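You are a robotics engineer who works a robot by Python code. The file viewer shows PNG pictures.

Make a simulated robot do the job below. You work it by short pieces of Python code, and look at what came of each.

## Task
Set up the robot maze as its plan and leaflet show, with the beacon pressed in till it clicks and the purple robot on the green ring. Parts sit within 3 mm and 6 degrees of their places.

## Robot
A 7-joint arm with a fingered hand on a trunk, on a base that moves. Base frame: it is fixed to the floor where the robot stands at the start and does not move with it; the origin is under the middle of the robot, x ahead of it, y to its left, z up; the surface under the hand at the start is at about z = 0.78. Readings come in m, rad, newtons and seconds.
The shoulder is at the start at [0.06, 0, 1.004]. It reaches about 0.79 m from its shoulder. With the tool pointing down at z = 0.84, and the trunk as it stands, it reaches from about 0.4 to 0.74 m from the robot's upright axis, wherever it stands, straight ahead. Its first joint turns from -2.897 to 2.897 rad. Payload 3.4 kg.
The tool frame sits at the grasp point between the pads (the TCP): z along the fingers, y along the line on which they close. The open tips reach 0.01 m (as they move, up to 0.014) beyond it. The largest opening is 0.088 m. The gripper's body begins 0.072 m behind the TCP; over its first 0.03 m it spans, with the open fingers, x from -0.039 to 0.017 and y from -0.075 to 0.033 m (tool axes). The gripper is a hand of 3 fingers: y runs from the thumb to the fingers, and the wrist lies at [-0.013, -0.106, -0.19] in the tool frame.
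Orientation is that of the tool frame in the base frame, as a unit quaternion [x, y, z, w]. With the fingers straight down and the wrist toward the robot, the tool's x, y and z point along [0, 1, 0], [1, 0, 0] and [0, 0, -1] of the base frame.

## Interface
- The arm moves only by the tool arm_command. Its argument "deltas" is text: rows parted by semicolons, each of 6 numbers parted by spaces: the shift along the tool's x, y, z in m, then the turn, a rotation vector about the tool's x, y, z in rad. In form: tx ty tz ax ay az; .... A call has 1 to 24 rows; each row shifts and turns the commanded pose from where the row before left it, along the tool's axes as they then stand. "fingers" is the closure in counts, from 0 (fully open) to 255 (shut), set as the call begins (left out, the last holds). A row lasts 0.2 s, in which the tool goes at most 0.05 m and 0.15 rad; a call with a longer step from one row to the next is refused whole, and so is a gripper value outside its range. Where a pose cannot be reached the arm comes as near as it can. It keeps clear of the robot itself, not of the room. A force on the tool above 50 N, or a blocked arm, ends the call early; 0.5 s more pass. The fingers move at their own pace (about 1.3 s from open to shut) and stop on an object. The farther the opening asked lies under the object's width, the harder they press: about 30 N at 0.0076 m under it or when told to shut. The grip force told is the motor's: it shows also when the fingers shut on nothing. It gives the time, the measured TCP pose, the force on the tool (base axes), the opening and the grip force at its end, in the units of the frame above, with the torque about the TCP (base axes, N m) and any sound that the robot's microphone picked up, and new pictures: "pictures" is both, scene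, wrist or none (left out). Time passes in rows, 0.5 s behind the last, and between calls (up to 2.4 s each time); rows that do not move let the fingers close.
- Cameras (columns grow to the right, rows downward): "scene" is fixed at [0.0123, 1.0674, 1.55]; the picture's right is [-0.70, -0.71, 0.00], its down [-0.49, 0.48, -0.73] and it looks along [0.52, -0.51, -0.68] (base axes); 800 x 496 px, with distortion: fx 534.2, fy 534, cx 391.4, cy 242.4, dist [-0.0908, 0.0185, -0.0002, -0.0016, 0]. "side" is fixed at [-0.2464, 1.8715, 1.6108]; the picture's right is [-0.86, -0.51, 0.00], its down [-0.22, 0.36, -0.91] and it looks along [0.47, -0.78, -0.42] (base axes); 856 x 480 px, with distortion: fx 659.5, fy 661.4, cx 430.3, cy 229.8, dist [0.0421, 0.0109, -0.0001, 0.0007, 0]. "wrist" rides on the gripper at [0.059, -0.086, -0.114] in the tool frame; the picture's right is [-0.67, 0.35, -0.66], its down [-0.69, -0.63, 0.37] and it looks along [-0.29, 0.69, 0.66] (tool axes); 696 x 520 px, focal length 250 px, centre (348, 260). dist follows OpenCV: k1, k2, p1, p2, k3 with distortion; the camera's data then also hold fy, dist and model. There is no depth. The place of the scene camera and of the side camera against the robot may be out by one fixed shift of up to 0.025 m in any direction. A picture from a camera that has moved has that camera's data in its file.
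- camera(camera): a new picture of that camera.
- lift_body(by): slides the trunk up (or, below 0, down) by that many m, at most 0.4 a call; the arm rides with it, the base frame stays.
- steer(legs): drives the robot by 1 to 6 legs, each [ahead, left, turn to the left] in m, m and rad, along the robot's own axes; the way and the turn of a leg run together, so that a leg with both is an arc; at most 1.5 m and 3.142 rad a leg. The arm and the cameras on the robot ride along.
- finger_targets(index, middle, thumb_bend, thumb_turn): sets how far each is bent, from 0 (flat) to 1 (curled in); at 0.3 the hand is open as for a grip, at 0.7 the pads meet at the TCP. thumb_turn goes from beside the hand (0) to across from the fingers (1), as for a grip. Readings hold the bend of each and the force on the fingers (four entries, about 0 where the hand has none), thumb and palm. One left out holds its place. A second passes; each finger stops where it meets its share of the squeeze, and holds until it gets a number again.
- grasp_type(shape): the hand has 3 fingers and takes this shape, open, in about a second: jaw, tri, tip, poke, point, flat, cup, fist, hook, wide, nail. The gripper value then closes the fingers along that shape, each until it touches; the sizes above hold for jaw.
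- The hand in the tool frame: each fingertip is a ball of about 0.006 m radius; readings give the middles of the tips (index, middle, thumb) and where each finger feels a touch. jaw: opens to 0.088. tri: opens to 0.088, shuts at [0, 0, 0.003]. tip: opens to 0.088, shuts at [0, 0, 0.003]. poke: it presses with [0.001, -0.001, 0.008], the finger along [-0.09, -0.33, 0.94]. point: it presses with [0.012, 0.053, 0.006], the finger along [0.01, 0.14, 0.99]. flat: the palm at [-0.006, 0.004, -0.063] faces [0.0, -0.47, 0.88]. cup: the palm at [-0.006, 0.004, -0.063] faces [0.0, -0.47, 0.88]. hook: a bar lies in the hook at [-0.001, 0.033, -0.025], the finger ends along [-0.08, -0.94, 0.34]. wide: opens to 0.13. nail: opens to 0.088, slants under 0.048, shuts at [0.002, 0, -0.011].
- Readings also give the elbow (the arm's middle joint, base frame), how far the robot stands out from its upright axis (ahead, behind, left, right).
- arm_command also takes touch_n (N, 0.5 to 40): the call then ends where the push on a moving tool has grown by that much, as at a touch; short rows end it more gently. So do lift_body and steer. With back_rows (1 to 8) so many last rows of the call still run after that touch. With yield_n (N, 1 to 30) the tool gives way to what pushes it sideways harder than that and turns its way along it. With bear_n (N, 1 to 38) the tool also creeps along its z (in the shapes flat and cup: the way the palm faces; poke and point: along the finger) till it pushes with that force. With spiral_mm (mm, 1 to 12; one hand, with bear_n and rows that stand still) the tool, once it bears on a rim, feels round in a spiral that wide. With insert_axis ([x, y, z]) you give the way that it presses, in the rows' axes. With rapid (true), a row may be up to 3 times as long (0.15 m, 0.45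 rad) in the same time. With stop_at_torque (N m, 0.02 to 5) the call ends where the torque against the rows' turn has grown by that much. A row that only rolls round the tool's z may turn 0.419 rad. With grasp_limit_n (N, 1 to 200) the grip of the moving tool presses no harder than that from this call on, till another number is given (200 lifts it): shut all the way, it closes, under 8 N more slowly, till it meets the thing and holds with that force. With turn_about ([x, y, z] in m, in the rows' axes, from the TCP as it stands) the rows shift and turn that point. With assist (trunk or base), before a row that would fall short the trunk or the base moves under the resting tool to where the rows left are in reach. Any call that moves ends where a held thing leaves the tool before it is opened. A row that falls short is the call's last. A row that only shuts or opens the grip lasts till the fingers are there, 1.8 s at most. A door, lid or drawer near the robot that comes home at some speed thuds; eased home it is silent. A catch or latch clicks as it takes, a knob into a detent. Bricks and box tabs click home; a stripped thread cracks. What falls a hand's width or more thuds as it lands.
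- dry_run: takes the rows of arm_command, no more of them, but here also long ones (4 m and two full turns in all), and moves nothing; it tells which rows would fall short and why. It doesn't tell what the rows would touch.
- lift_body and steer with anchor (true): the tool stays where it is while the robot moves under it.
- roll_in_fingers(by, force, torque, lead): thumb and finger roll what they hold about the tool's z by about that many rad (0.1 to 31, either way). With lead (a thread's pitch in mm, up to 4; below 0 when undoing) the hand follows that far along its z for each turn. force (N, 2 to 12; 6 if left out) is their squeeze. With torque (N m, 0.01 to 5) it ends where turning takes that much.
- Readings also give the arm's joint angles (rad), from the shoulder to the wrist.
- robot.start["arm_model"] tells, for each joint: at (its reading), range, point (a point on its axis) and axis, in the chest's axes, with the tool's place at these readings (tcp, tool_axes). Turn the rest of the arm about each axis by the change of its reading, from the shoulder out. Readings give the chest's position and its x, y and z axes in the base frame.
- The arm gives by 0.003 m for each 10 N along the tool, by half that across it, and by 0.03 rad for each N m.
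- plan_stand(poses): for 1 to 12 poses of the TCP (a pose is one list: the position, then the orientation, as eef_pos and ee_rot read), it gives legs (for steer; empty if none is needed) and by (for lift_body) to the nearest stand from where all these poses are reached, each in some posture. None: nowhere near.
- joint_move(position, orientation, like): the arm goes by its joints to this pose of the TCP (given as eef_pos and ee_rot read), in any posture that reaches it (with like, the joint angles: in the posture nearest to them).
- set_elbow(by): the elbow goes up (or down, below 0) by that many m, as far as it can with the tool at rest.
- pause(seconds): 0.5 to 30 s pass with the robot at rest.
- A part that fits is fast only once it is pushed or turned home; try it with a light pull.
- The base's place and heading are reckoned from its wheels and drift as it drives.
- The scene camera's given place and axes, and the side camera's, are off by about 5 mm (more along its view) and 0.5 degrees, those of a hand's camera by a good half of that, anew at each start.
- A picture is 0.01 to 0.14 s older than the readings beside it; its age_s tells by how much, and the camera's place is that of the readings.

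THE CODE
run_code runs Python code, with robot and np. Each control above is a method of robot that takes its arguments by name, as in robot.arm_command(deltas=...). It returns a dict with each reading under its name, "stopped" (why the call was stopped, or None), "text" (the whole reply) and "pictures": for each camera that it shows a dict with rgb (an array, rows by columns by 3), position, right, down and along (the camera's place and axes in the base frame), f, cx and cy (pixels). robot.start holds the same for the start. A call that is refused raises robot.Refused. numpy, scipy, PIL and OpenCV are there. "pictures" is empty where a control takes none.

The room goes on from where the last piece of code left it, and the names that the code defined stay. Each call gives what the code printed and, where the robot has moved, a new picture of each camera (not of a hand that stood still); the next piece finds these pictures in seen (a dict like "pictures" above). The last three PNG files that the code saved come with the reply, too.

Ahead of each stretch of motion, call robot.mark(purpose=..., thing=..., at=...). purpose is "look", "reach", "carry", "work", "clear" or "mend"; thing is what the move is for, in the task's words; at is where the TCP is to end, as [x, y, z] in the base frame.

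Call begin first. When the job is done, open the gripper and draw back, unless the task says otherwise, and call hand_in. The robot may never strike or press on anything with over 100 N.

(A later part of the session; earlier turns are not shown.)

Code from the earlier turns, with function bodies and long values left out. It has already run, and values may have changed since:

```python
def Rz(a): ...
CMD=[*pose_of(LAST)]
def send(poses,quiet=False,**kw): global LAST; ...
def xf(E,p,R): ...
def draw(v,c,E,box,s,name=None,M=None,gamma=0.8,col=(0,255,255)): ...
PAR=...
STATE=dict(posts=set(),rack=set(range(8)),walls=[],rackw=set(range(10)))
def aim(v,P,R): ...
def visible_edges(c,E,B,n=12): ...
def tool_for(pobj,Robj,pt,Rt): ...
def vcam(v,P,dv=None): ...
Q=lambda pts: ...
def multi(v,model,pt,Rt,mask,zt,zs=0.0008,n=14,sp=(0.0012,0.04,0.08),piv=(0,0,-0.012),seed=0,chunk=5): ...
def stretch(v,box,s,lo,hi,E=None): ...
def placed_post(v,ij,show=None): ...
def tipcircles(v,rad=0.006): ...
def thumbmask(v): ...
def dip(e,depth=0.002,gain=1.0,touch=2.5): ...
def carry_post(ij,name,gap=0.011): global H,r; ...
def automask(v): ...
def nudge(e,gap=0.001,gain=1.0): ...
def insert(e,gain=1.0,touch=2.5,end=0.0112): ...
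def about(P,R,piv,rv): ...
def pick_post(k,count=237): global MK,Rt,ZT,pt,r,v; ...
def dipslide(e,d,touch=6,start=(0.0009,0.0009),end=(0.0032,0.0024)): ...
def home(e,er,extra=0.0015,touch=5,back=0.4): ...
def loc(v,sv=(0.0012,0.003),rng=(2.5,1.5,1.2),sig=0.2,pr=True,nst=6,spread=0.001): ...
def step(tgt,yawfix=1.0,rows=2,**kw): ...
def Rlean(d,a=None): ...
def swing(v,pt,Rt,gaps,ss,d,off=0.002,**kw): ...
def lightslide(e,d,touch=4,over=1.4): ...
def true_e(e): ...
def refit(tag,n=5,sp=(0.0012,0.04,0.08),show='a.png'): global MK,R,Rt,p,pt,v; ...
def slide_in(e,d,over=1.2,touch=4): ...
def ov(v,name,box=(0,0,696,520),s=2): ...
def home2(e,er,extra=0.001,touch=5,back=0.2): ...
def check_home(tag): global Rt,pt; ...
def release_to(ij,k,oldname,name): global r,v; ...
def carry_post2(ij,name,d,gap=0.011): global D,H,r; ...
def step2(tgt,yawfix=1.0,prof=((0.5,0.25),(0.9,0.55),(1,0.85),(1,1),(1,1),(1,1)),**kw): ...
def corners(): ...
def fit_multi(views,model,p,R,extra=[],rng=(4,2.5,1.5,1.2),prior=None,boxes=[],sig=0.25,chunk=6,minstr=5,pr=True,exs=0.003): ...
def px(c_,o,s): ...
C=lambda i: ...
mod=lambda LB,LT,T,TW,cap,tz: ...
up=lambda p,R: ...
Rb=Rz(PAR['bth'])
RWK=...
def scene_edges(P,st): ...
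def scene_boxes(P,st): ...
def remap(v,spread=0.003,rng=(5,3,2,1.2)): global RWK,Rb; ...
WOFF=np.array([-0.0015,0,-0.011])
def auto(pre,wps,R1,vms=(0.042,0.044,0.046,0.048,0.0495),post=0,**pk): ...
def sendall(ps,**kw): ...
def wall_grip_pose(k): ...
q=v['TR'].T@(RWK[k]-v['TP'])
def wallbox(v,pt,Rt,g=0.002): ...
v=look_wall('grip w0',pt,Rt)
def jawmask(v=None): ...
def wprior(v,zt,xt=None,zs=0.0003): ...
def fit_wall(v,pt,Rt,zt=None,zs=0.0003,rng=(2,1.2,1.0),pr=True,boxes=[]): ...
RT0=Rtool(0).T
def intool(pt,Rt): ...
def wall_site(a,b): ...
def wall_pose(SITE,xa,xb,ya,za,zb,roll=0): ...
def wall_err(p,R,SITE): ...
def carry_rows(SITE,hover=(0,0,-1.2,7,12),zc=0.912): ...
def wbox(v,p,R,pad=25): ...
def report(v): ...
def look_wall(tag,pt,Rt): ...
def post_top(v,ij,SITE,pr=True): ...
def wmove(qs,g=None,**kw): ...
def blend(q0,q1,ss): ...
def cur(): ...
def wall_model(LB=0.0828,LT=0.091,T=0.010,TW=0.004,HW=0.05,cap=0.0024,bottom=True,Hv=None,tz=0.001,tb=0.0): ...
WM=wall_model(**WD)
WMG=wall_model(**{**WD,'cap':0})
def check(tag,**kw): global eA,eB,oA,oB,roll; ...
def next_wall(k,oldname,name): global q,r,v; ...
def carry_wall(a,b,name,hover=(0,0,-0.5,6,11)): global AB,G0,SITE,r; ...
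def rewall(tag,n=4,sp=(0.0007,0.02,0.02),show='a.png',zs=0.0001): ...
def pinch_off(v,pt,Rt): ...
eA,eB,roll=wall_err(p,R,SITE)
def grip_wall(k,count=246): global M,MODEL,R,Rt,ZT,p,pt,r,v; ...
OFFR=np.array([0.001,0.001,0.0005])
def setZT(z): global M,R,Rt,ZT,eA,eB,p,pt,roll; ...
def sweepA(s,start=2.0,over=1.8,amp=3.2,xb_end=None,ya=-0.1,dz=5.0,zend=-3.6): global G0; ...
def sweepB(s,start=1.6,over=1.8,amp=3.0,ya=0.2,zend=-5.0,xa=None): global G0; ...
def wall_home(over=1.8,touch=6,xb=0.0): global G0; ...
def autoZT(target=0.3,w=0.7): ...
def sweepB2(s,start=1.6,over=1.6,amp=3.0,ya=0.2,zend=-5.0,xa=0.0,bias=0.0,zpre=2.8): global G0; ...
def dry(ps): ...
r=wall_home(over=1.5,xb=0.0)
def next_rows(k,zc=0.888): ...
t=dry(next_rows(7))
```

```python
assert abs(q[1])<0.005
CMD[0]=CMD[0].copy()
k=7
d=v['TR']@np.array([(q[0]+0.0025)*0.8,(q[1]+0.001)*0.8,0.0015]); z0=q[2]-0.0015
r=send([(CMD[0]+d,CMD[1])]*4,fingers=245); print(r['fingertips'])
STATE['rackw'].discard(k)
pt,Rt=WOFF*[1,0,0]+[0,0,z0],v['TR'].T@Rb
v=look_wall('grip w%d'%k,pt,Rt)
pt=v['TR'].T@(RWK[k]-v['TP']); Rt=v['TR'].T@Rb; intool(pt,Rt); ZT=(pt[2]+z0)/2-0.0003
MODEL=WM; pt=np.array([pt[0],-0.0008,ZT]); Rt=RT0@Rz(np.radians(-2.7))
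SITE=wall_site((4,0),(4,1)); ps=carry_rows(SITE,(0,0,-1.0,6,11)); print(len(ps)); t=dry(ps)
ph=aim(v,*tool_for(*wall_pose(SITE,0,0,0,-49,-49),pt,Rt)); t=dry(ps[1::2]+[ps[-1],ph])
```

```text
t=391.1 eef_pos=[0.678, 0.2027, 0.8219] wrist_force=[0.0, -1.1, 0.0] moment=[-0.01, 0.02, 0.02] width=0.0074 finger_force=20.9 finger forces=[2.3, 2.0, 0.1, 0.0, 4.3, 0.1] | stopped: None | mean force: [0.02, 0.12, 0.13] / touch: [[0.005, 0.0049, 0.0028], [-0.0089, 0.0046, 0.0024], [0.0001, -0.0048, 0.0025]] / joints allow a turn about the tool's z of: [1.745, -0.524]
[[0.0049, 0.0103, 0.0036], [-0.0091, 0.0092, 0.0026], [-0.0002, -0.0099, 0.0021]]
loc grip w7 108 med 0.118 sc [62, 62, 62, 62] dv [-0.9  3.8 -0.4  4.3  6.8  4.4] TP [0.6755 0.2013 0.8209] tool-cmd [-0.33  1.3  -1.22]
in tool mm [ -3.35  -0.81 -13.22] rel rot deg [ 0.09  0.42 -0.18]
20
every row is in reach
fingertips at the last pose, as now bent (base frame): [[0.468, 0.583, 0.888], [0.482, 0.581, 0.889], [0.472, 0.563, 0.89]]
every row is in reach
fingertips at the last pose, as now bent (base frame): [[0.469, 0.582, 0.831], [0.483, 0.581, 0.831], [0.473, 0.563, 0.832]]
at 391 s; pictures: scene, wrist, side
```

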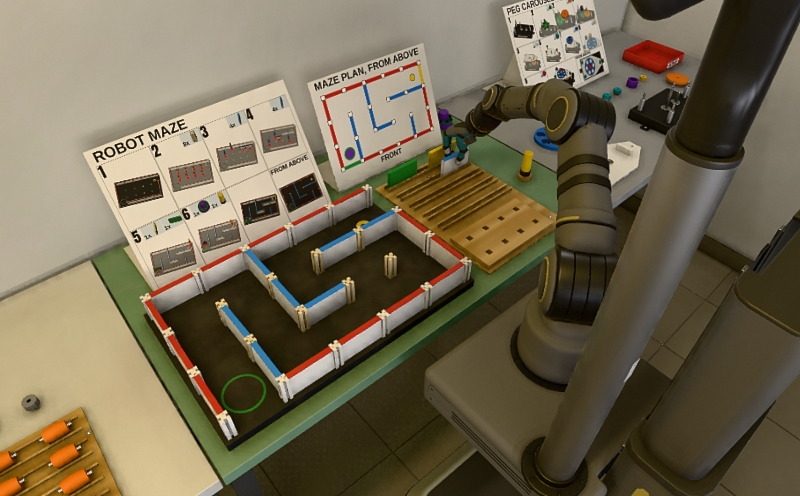

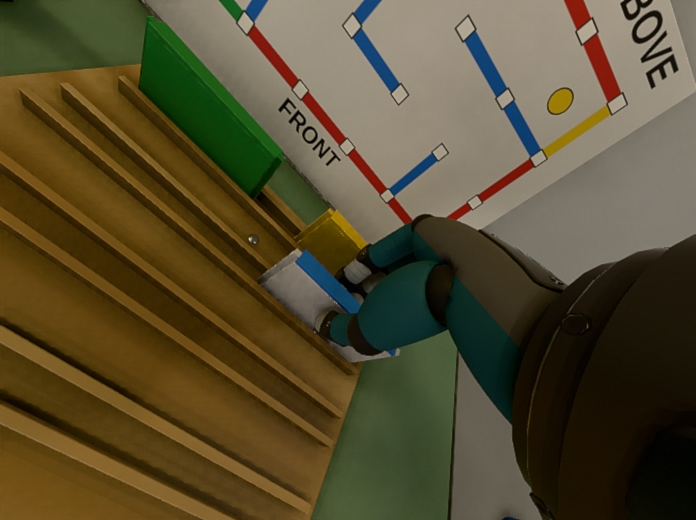

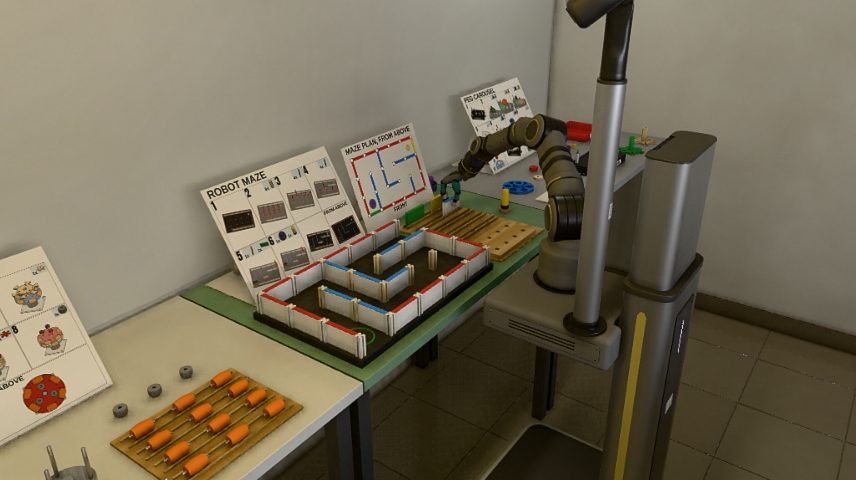

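```python
carry_wall((4,0),(4,1),'blue wall (4,0)-(4,1)',hover=(0,0,-1.0,6,11)); autoZT()
```

```text
20
t=396.4 eef_pos=[0.4725, 0.5722, 0.8931] wrist_force=[0.0, -0.2, -0.7] moment=[-0.01, -0.01, -0.01] width=0.0075 finger_force=15.5 finger forces=[5.9, 7.0, 0.0, 0.1, 13.1, 0.0] | stopped: None | touch: [[0.0049, 0.0068, 0.0026], [-0.0085, 0.0051, 0.0028], [-0.0006, -0.0034, 0.0021]] / joints allow a turn about the tool's z of: [0.698, -2.618]
[[0.0036, 0.0083, 0.0036], [-0.0084, 0.009, 0.0028], [-0.0006, -0.0077, 0.0013]] [1.59, 0.264, 1.536, 2.276, 0.475, 0.939, -1.997]
loc hover blue wall (4,0)-(4,1) 238 med 0.089 sc [168, 168, 168, 168] dv [-1.  -0.8 -1.6 -1.6  0.7  1.7] TP [0.4686 0.5708 0.8923] tool-cmd [-2.04  0.42  1.09]
scores [54.3, 53.5, 53.3, 53.2, 52.9, 52.9]
free in tool mm [ -2.99   1.16 -13.37] rel rot deg [-0.87  1.41 -3.3 ]
fit n 110 med 0.171 sd [0.06 0.08 0.09 1.46 2.01 1.55] extra []
in tool mm [ -3.08   1.78 -12.56] rel rot deg [-1.06  1.69 -3.48]
A [0.62 0.08 7.54] B [-0.55  0.34 14.2 ] roll deg 1.85
post (4, 0) n 44 top [ 0.   -0.02 -0.01] rot [ 0.1 -0.1  0.5]
post (4, 1) n 58 top [-0.07 -0.   -0.02] rot [0.2 0.1 0.7]
if free: A [-1.14  0.66  8.35] B [-1.13  0.8  13.26] roll deg 0.19
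A [-0.43  0.71  9.34] B [-0.97  0.91 15.27] roll deg 1.40
ZT -12.55 -> -14.11 pinch -1.08 -> -0.03
at 396 s; pictures: scene, wrist, side, a.png
```

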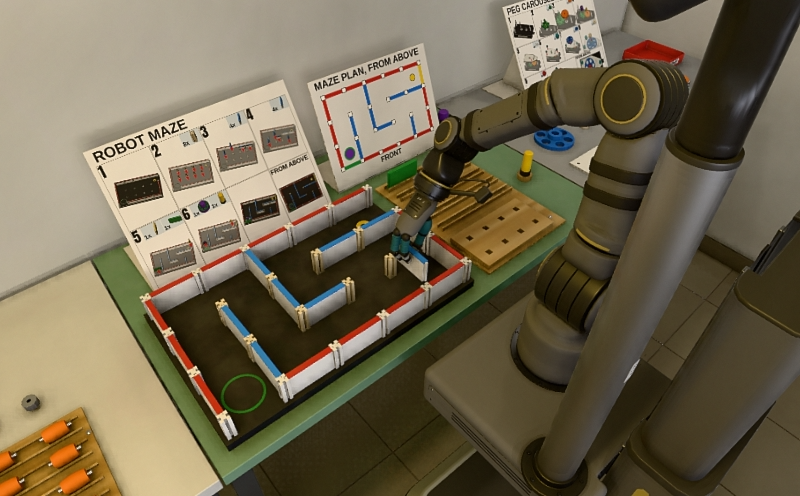

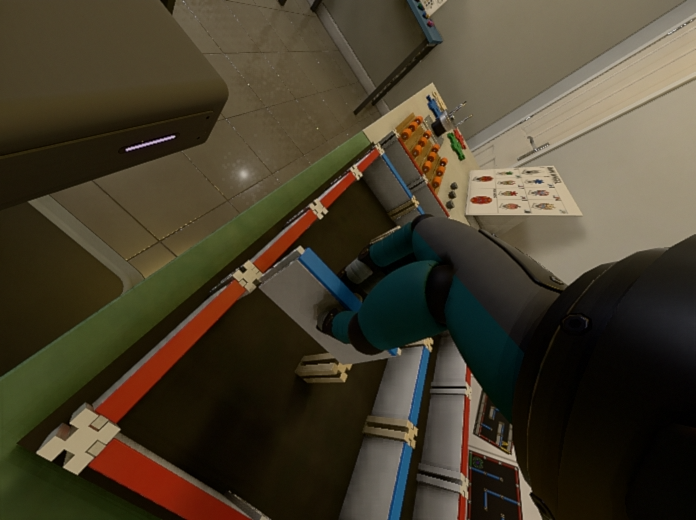

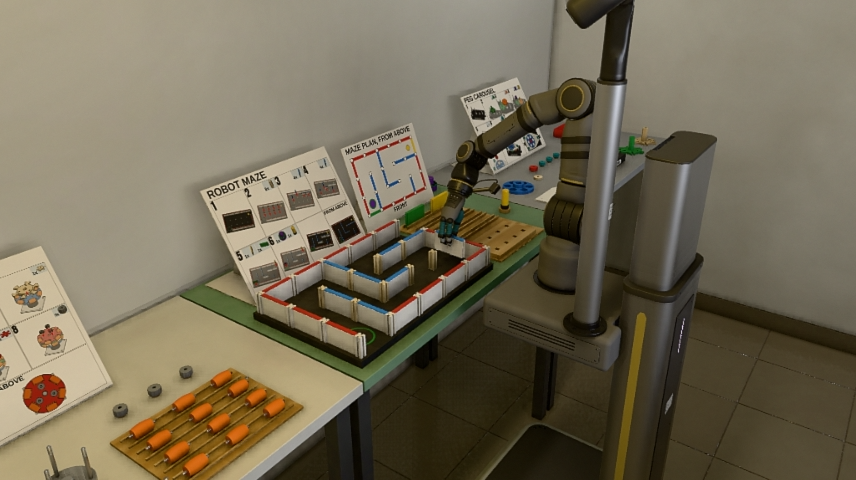

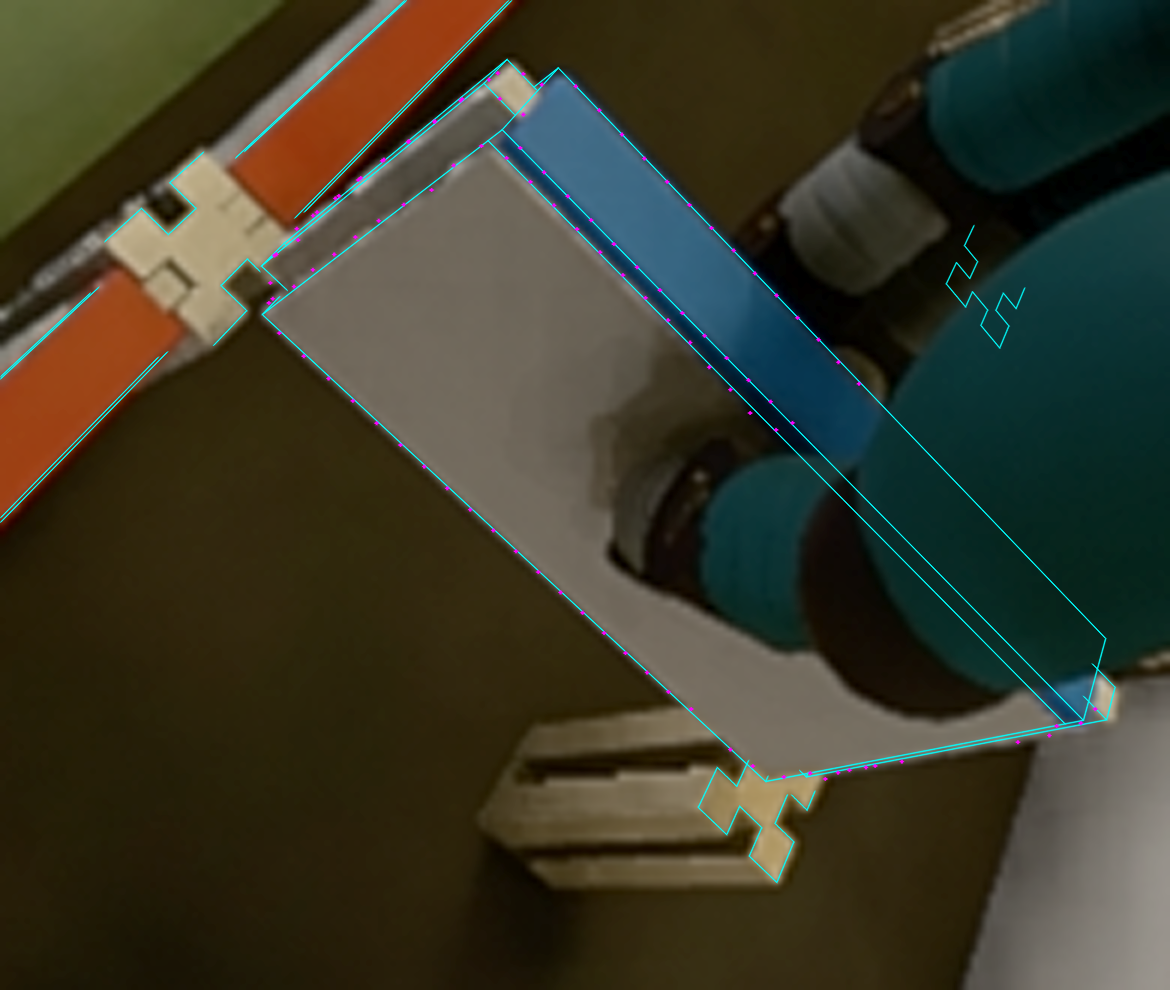

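```python
robot.mark(purpose='work',thing='blue wall (4,0)-(4,1)',at=(SITE[0]-[0,0,0.012]).tolist())
r=sweepA(+1,start=1.9,amp=3.0,over=1.4,ya=-0.9,dz=6.5,xb_end=-0.6)
check('A w7',n=6,sp=(0.001,0.02,0.04))
```

```text
t=399.0 eef_pos=[0.4729, 0.5722, 0.8786] wrist_force=[0.8, -0.4, -0.3] moment=[-0.03, -0.02, -0.04] width=0.007 finger_force=14.0 finger forces=[6.4, 6.9, 0.1, 0.1, 13.2, 0.0] | stopped: None | mean force: [-0.13, -0.45, -0.25] / touch: [[0.0047, 0.006, 0.0038], [-0.0107, 0.0048, 0.0021], [-0.0011, -0.0035, 0.002]] / joints allow a turn about the tool's z of: [0.524, -2.793]
loc A w7 237 med 0.088 sc [163, 163, 163, 163] dv [-1.7  0.2 -0.2 -0.6  1.  -1.6] TP [0.4709 0.5708 0.8783] tool-cmd [-1.16  0.46 -0.18]
scores [60.5, 60.4, 60.4, 60.4, 60.4, 53.4]
free in tool mm [ -3.34   1.2  -13.61] rel rot deg [-2.38  1.11 -5.05]
fit n 120 med 0.150 sd [0.06 0.08 0.09 1.38 2.07 1.51] extra []
in tool mm [ -3.32   0.86 -14.05] rel rot deg [-2.18  0.97 -4.89]
A [ 1.85 -3.62 -5.95] B [-1.65 -3.11  2.99] roll deg 0.84
post (4, 0) n 50 top [ 0.   -0.01 -0.01] rot [-0.2 -0.   0.5]
post (4, 1) n 52 top [-0.2  -0.11 -0.02] rot [ 0.3 -0.   0.5]
if free: A [-0.01 -1.77 -4.87] B [-0.64 -1.53  1.62] roll deg 1.09
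at 399 s; pictures: scene, wrist, side, a.png
```

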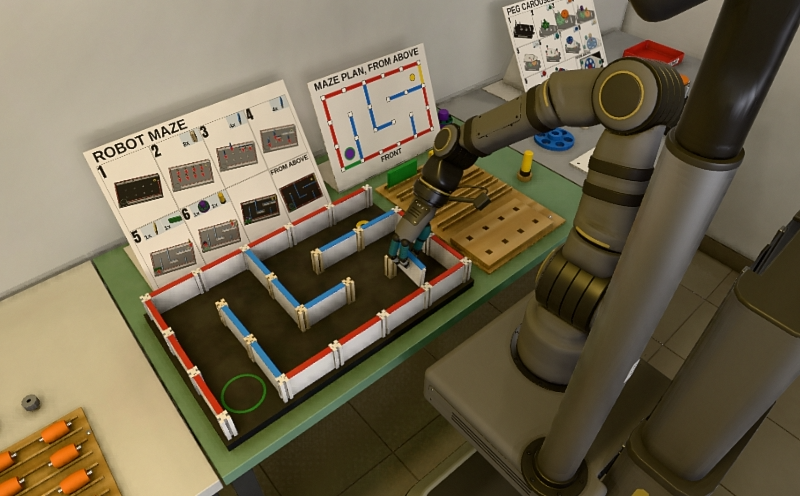

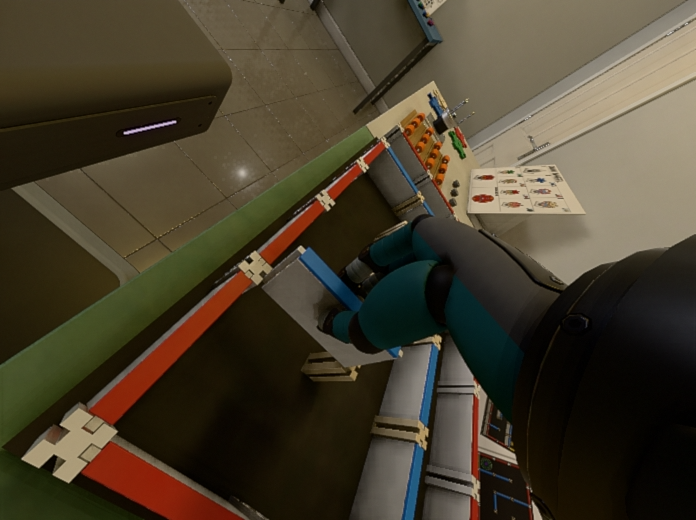

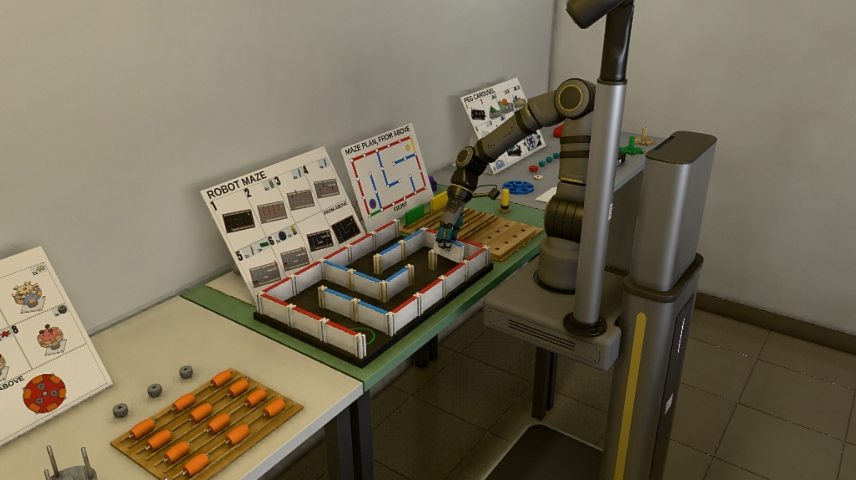

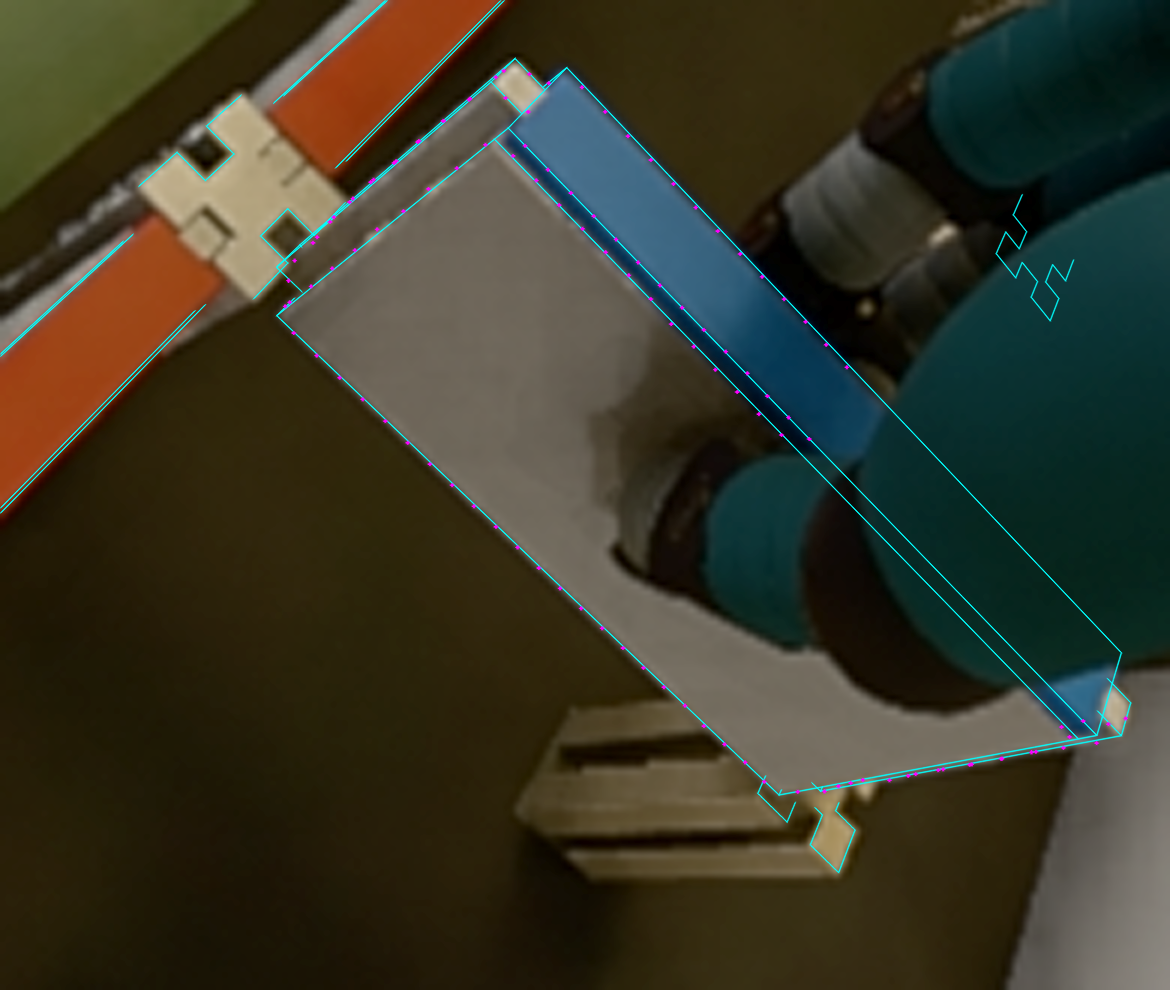

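```python
G0=(pt.copy(),Rt.copy())
qs=[(1.5,-1.4,-3.2,-4.8,4.4,roll),(0.5,-1.3,-2.8,-4.4,4.6,roll),(-0.6,-1.3,-2.6,-4.3,4.5,roll),(-1.8,-1.4,-2.4,-4.2,4.4,roll),(-1.6,-1.4,-1.9,-4.1,4.2,roll*.8),(-0.6,-1.3,-1.4,-4.0,3.9,roll*.7),(0,-1.2,-1.0,-3.9,3.6,roll*.6)]
r=wmove(qs+[qs[-1]]*2,touch_n=5)
check('A2 w7',n=6,sp=(0.001,0.02,0.04))
```

```text
t=401.0 eef_pos=[0.4721, 0.5712, 0.8802] wrist_force=[-0.7, 0.1, -0.7] moment=[-0.02, -0.01, -0.02] width=0.007 finger_force=14.2 finger forces=[5.8, 6.8, 0.1, 0.0, 12.6, 0.2] | stopped: None | mean force: [0.29, -0.18, -0.04] / touch: [[0.0051, 0.0065, 0.003], [-0.0091, 0.0053, 0.0036], [-0.0008, -0.0044, 0.0022]] / joints allow a turn about the tool's z of: [0.698, -2.618]
loc A2 w7 234 med 0.097 sc [156, 156, 156, 156] dv [-1.2 -1.3 -0.1 -0.2  0.2  0.7] TP [0.469  0.5701 0.8797] tool-cmd [-0.99  0.55 -0.22]
scores [56.5, 56.0, 56.0, 52.0, 52.0, 51.3]
free in tool mm [ -3.35   0.56 -14.21] rel rot deg [-0.51  0.65 -4.35]
fit n 118 med 0.165 sd [0.05 0.08 0.09 1.36 2.05 1.49] extra []
in tool mm [ -3.36   0.63 -14.12] rel rot deg [-0.55  0.67 -4.39]
A [-0.08  0.23 -2.68] B [-0.75  0.37  2.27] roll deg 0.14
post (4, 0) n 47 top [-0.19  0.06  0.02] rot [ 0.2 -0.1 -1.6]
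post (4, 1) n 54 top [-0.13 -0.1  -0.01] rot [ 0.2 -0.  -0.1]
if free: A [ 0.33 -1.18 -3.95] B [-1.13 -0.85  3.58] roll deg 0.40
at 401 s; pictures: scene, wrist, side, a.png
```

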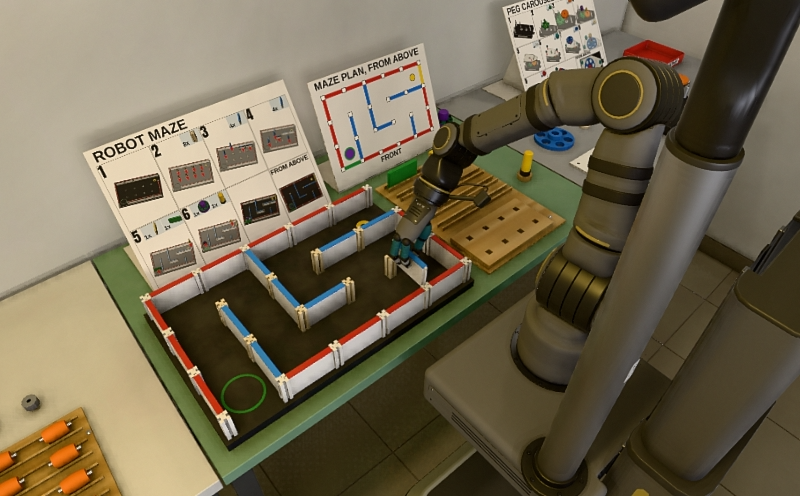

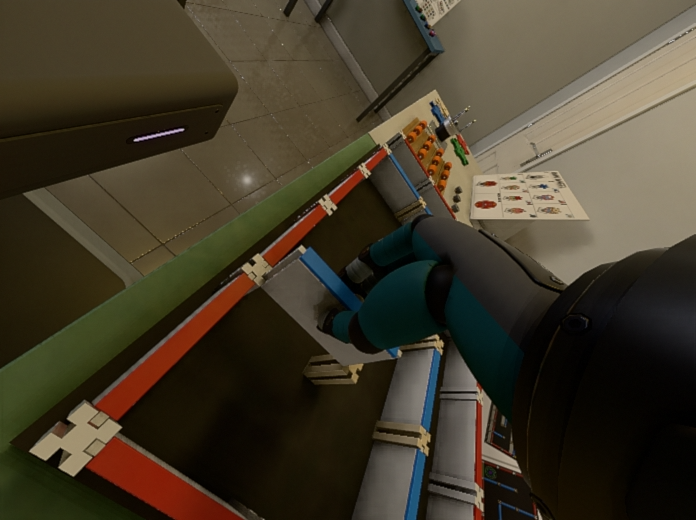

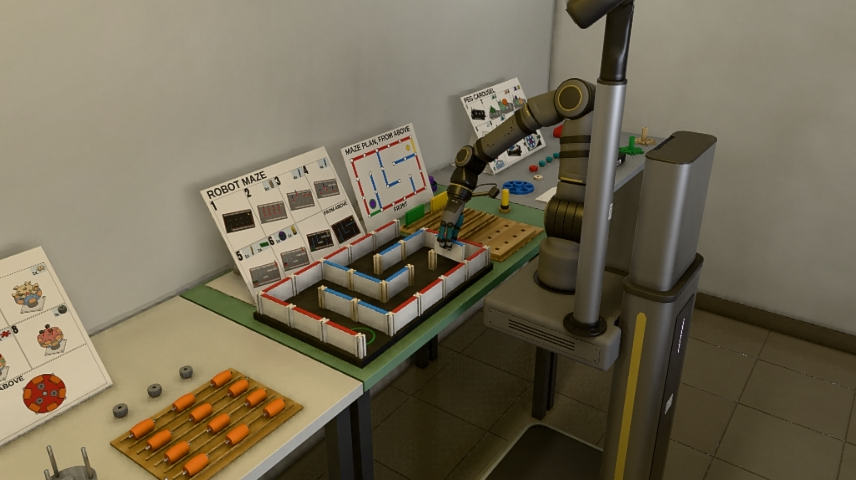

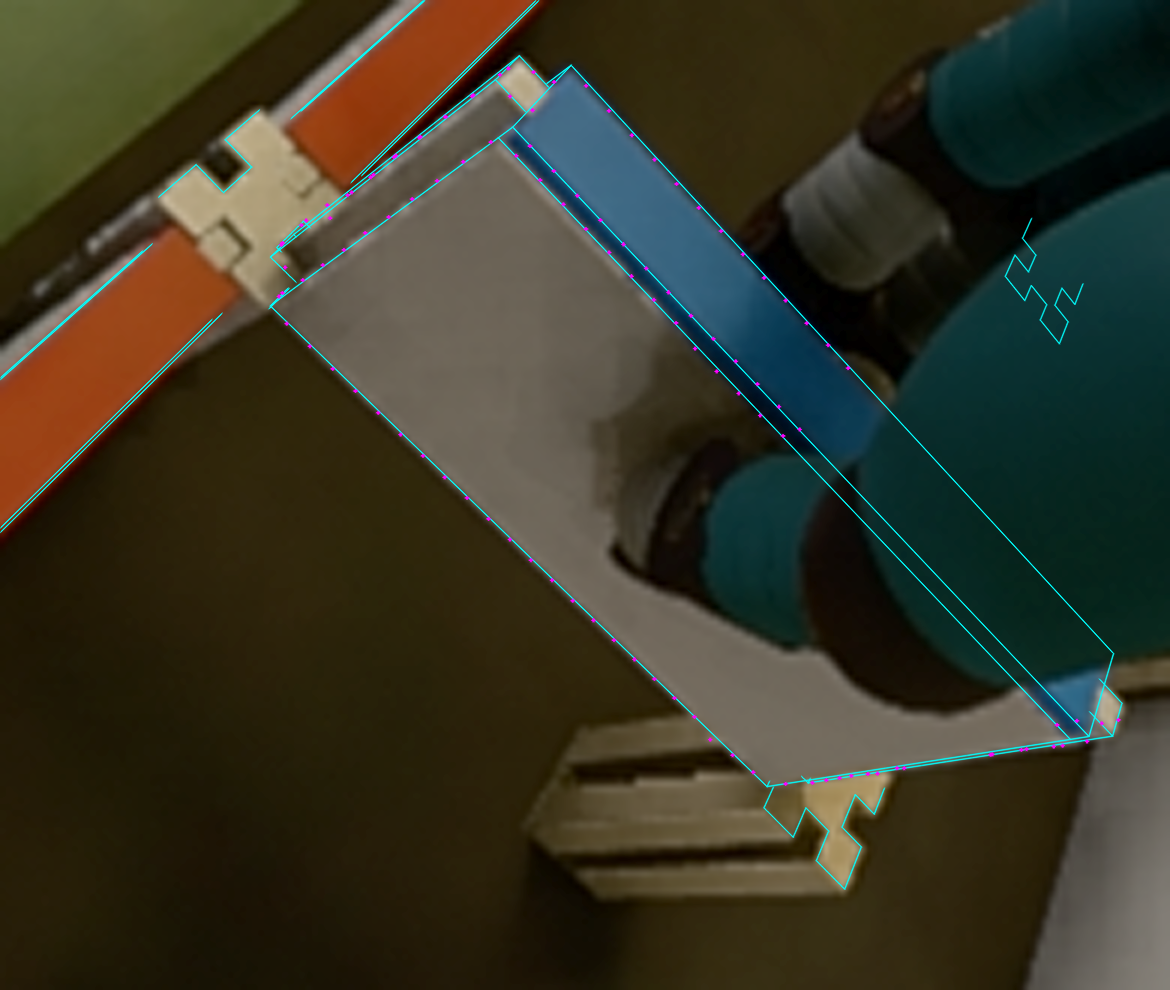

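```python
r=sweepB2(+1,start=1.3,amp=2.6,ya=0.3,xa=0.0,bias=0.0,zpre=2.0)
check('B w7',n=6,sp=(0.001,0.02,0.04))
```

```text
t=403.5 eef_pos=[0.4727, 0.5717, 0.8721] wrist_force=[-0.7, 0.3, 0.1] moment=[0.02, 0.02, -0.04] width=0.0071 finger_force=14.3 finger forces=[6.0, 6.7, 0.0, 0.1, 12.5, 0.0] | stopped: None | mean force: [-0.48, -0.17, -0.25] / touch: [[0.0054, 0.0057, 0.0034], [-0.0097, 0.0047, 0.0037], [-0.0007, -0.0038, 0.0019]] / joints allow a turn about the tool's z of: [0.698, -2.618]
loc B w7 233 med 0.101 sc [147, 147, 147, 147] dv [-1.6 -0.4 -0.7  1.1  1.8  1.3] TP [0.4699 0.5702 0.8724] tool-cmd [-0.64  0.29 -0.8 ]
scores [54.9, 54.8, 53.4, 53.3, 53.3, 51.0]
free in tool mm [ -3.63   2.01 -12.45] rel rot deg [-1.42  1.09 -5.25]
fit n 116 med 0.226 sd [0.06 0.08 0.09 1.33 2.28 1.6 ] extra []
in tool mm [ -3.4    0.68 -14.03] rel rot deg [-0.17  0.45 -4.4 ]
A [-0.15  0.09 -9.34] B [ 0.07  0.15 -6.  ] roll deg 0.03
post (4, 0) n 45 top [-0.13  0.01  0.01] rot [ 0.1  0.  -0.3]
post (4, 1) n 55 top [ 0.04 -0.1  -0.01] rot [ 0.3  0.2 -0.4]
if free: A [-0.39 -0.21 -9.53] B [-0.15 -0.13 -5.6 ] roll deg 0.23
at 404 s; pictures: scene, wrist, side, a.png
```

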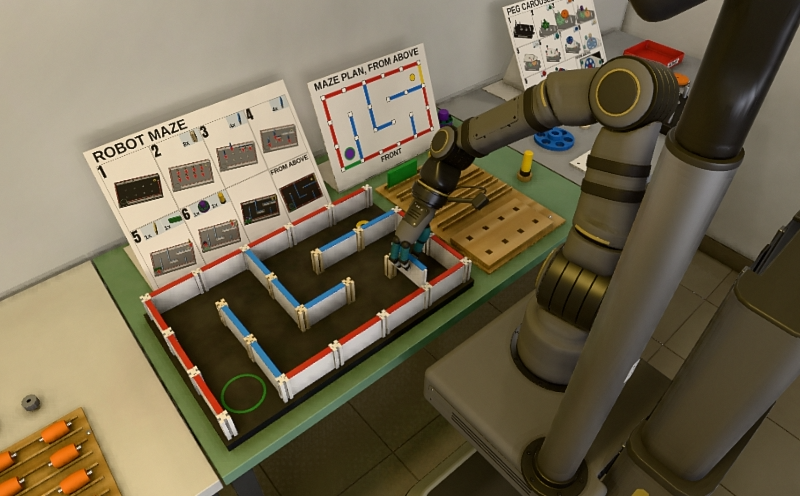

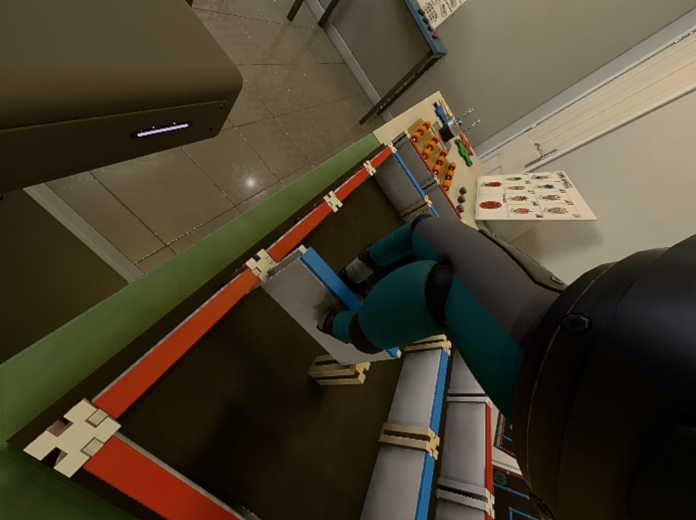

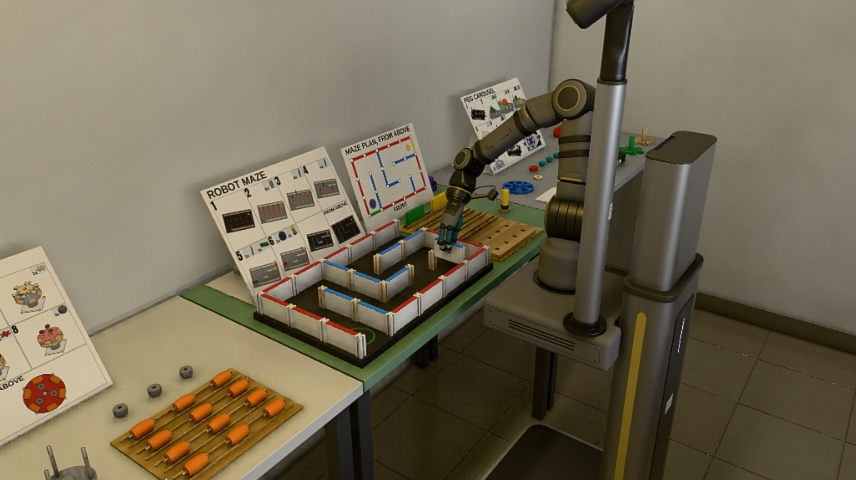

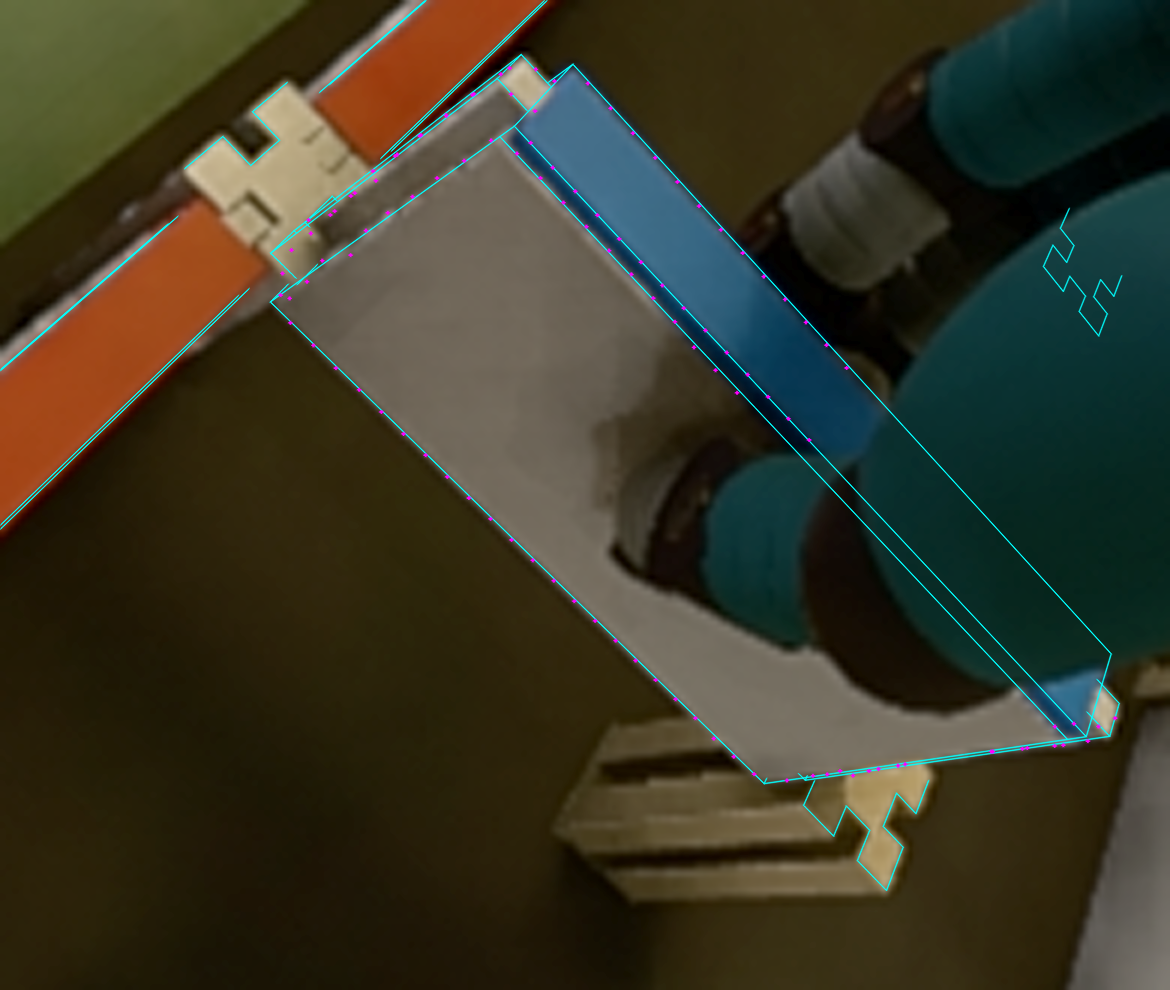

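```python
r=wall_home(over=1.5,xb=0.0)
check('home w7',n=6,sp=(0.001,0.02,0.04))
```

```text
t=406.0 eef_pos=[0.4742, 0.5709, 0.8328] wrist_force=[-0.7, 0.8, 1.3] moment=[0.03, -0.02, 0.01] width=0.0075 finger_force=15.3 finger forces=[6.5, 7.5, 0.1, 0.0, 13.9, 0.1] | stopped: None | mean force: [0.21, 0.14, 0.19] / touch: [[0.0051, 0.0068, 0.0024], [-0.0085, 0.005, 0.0021], [-0.0006, -0.0041, 0.0014]] / joints allow a turn about the tool's z of: [0.698, -2.618]
loc home w7 216 med 0.091 sc [133, 133, 133, 133] dv [-0.5 -1.   0.4 -1.5  1.8 -0.1] TP [0.4709 0.5708 0.8321] tool-cmd [-1.1   0.96  0.61]
scores [46.6, 46.6, 46.6, 45.5, 44.3, 37.0]
free in tool mm [ -3.81   2.1  -12.65] rel rot deg [-0.8   1.41 -4.14]
fit n 94 med 0.151 sd [0.1  0.08 0.09 1.54 2.77 1.99] extra []
in tool mm [ -3.73   1.09 -14.01] rel rot deg [-0.1   1.06 -3.53]
A [ -0.17   0.11 -48.1 ] B [  1.47   0.12 -48.1 ] roll deg 0.46
post (4, 0) n 40 top [-0.17  0.08  0.02] rot [ 0.2 -0.   0.7]
post (4, 1) n 61 top [ 1.   -0.19  0.06] rot [ 0.   0.9 -0.1]
if free: A [  0.6    0.38 -48.13] B [  0.86   0.38 -48.05] roll deg -0.16
at 406 s; pictures: scene, wrist, side, a.png
```

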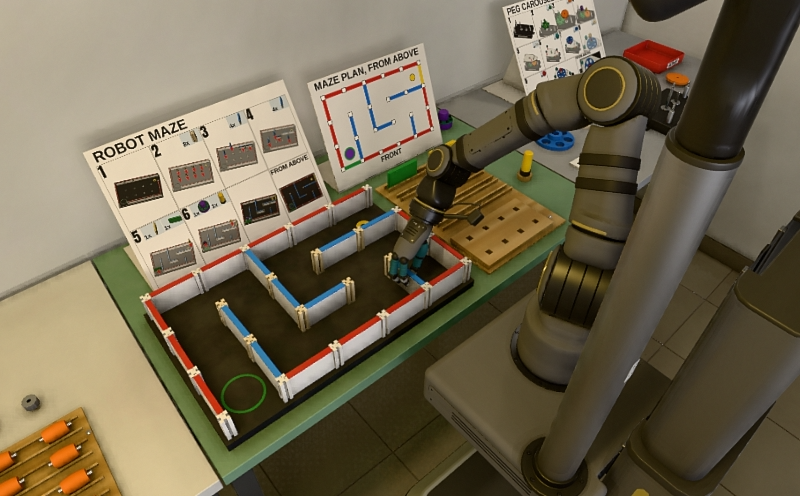

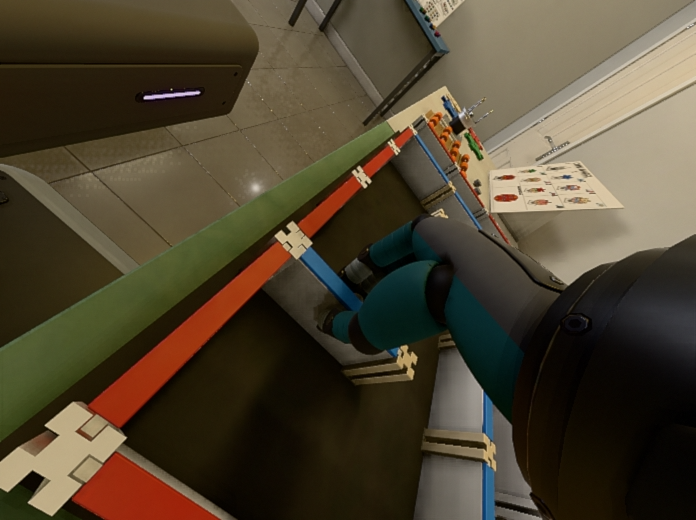

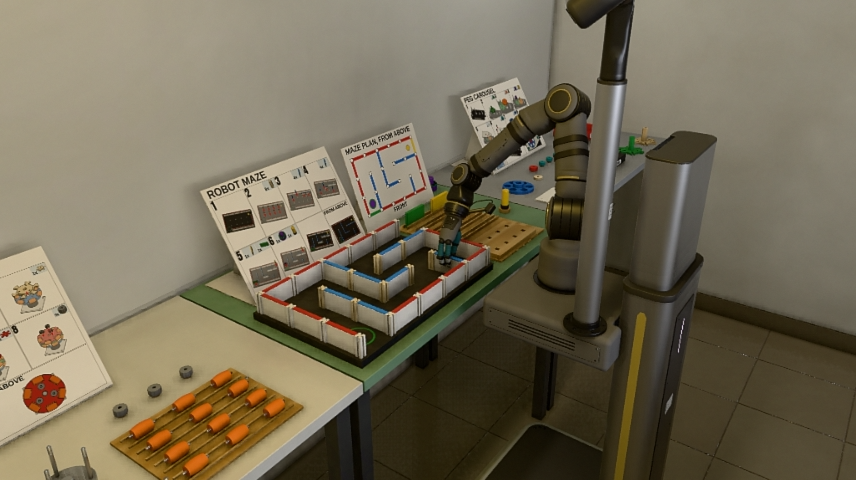

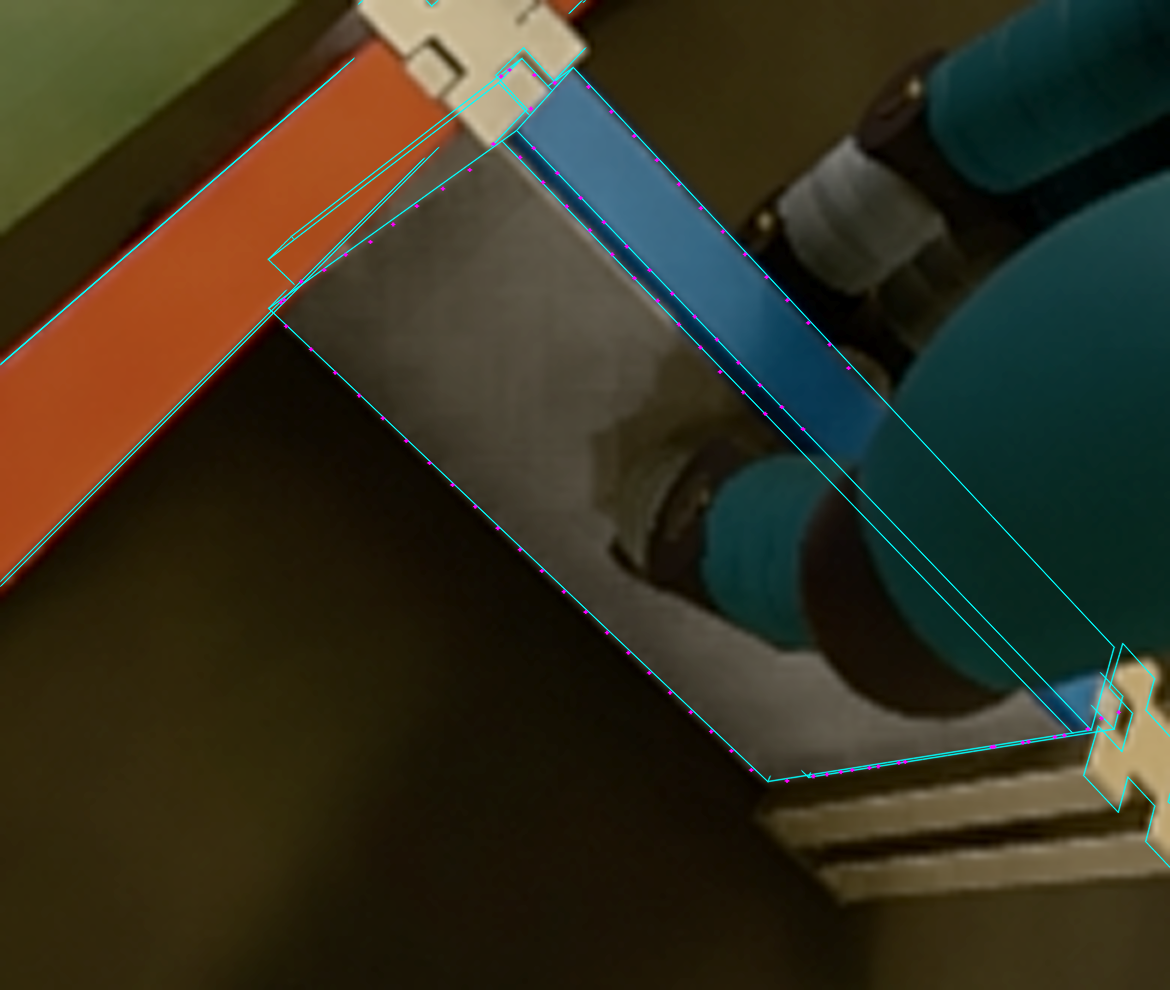

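```python
t=dry(next_rows(9))
if 'every row is in reach' in t: next_wall(9,'blue wall (4,0)-(4,1)','yellow gate')
```

```text
every row is in reach
fingertips at the last pose, as now bent (base frame): [[0.733, 0.204, 0.82], [0.731, 0.19, 0.82], [0.715, 0.199, 0.821]]
20
t=412.0 eef_pos=[0.7238, 0.1989, 0.8219] wrist_force=[-0.2, 0.3, 0.1] moment=[-0.03, -0.02, -0.04] width=0.0266 finger_force=0.0 finger forces=[0.0, 0.0, 0.0, 0.0, 0.1, 0.1] | stopped: None | joints allow a turn about the tool's z of: [1.396, -0.175]
loc at w9 145 med 0.188 sc [55, 55, 55, 55] dv [ 0.   1.9 -1.4  1.4  0.1 -0.2] TP [0.7201 0.1971 0.8222] tool-cmd [-0.23  0.25 -1.36]
wall in tool [ -2.7793  -0.6763 -11.8702] [ 0.1309 -0.0339  0.2695] [0.723, 1.115, 0.34, 0.853, 0.122, 0.674, -0.737]
at 412 s; pictures: scene, wrist, side
```

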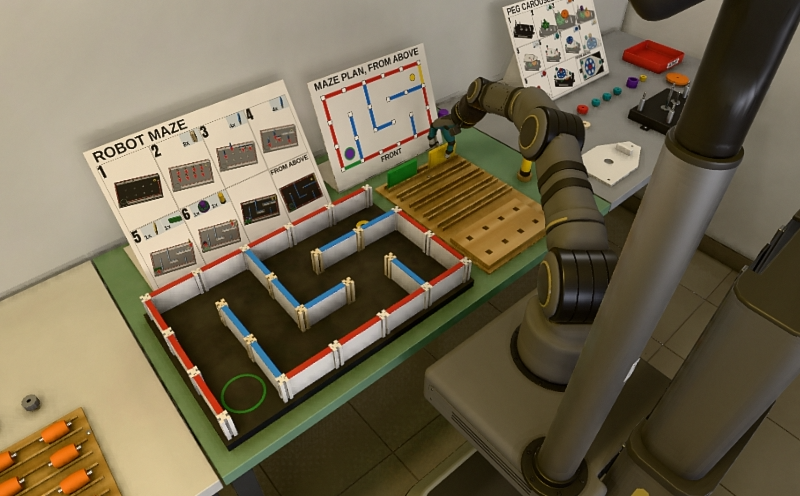

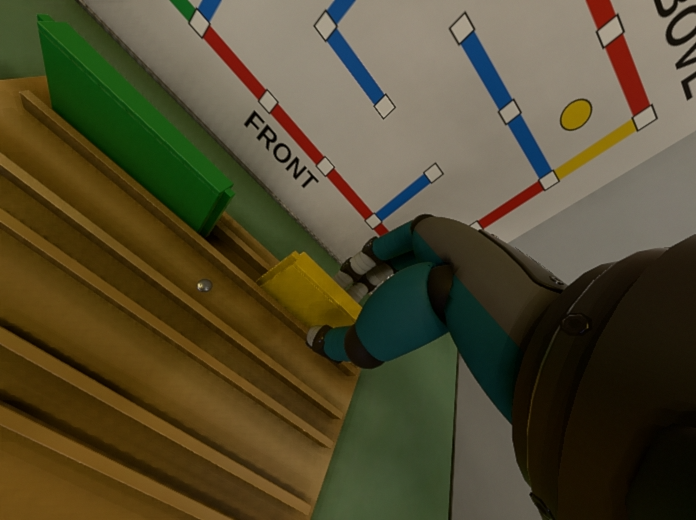

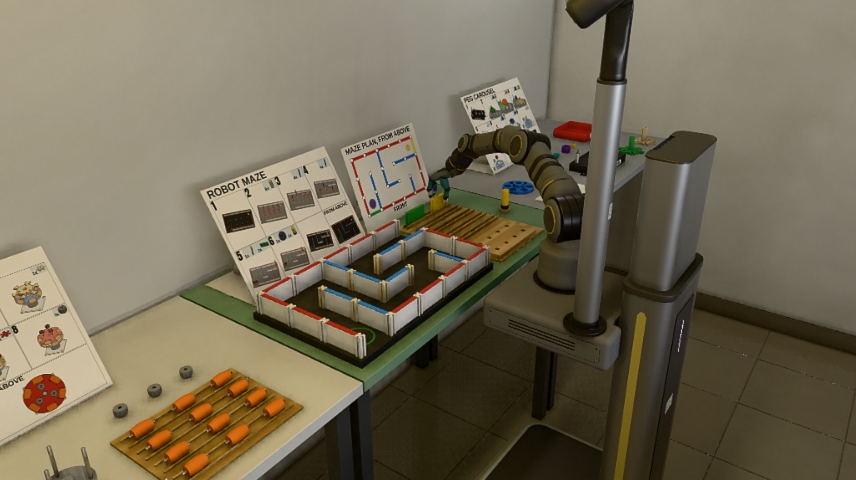

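```python
c=vcam(v,PAR)
E=np.concatenate([visible_edges(c,xf(WMG[0],RWK[k],Rb),[(RWK[k]+Rb@b,Rb,h) for b,h in WMG[1]]) for k in (8,9)])
draw(v,c,E,(20,0,400,380),3,'a.png',None)
```

```text
at 412 s; pictures: a.png
```

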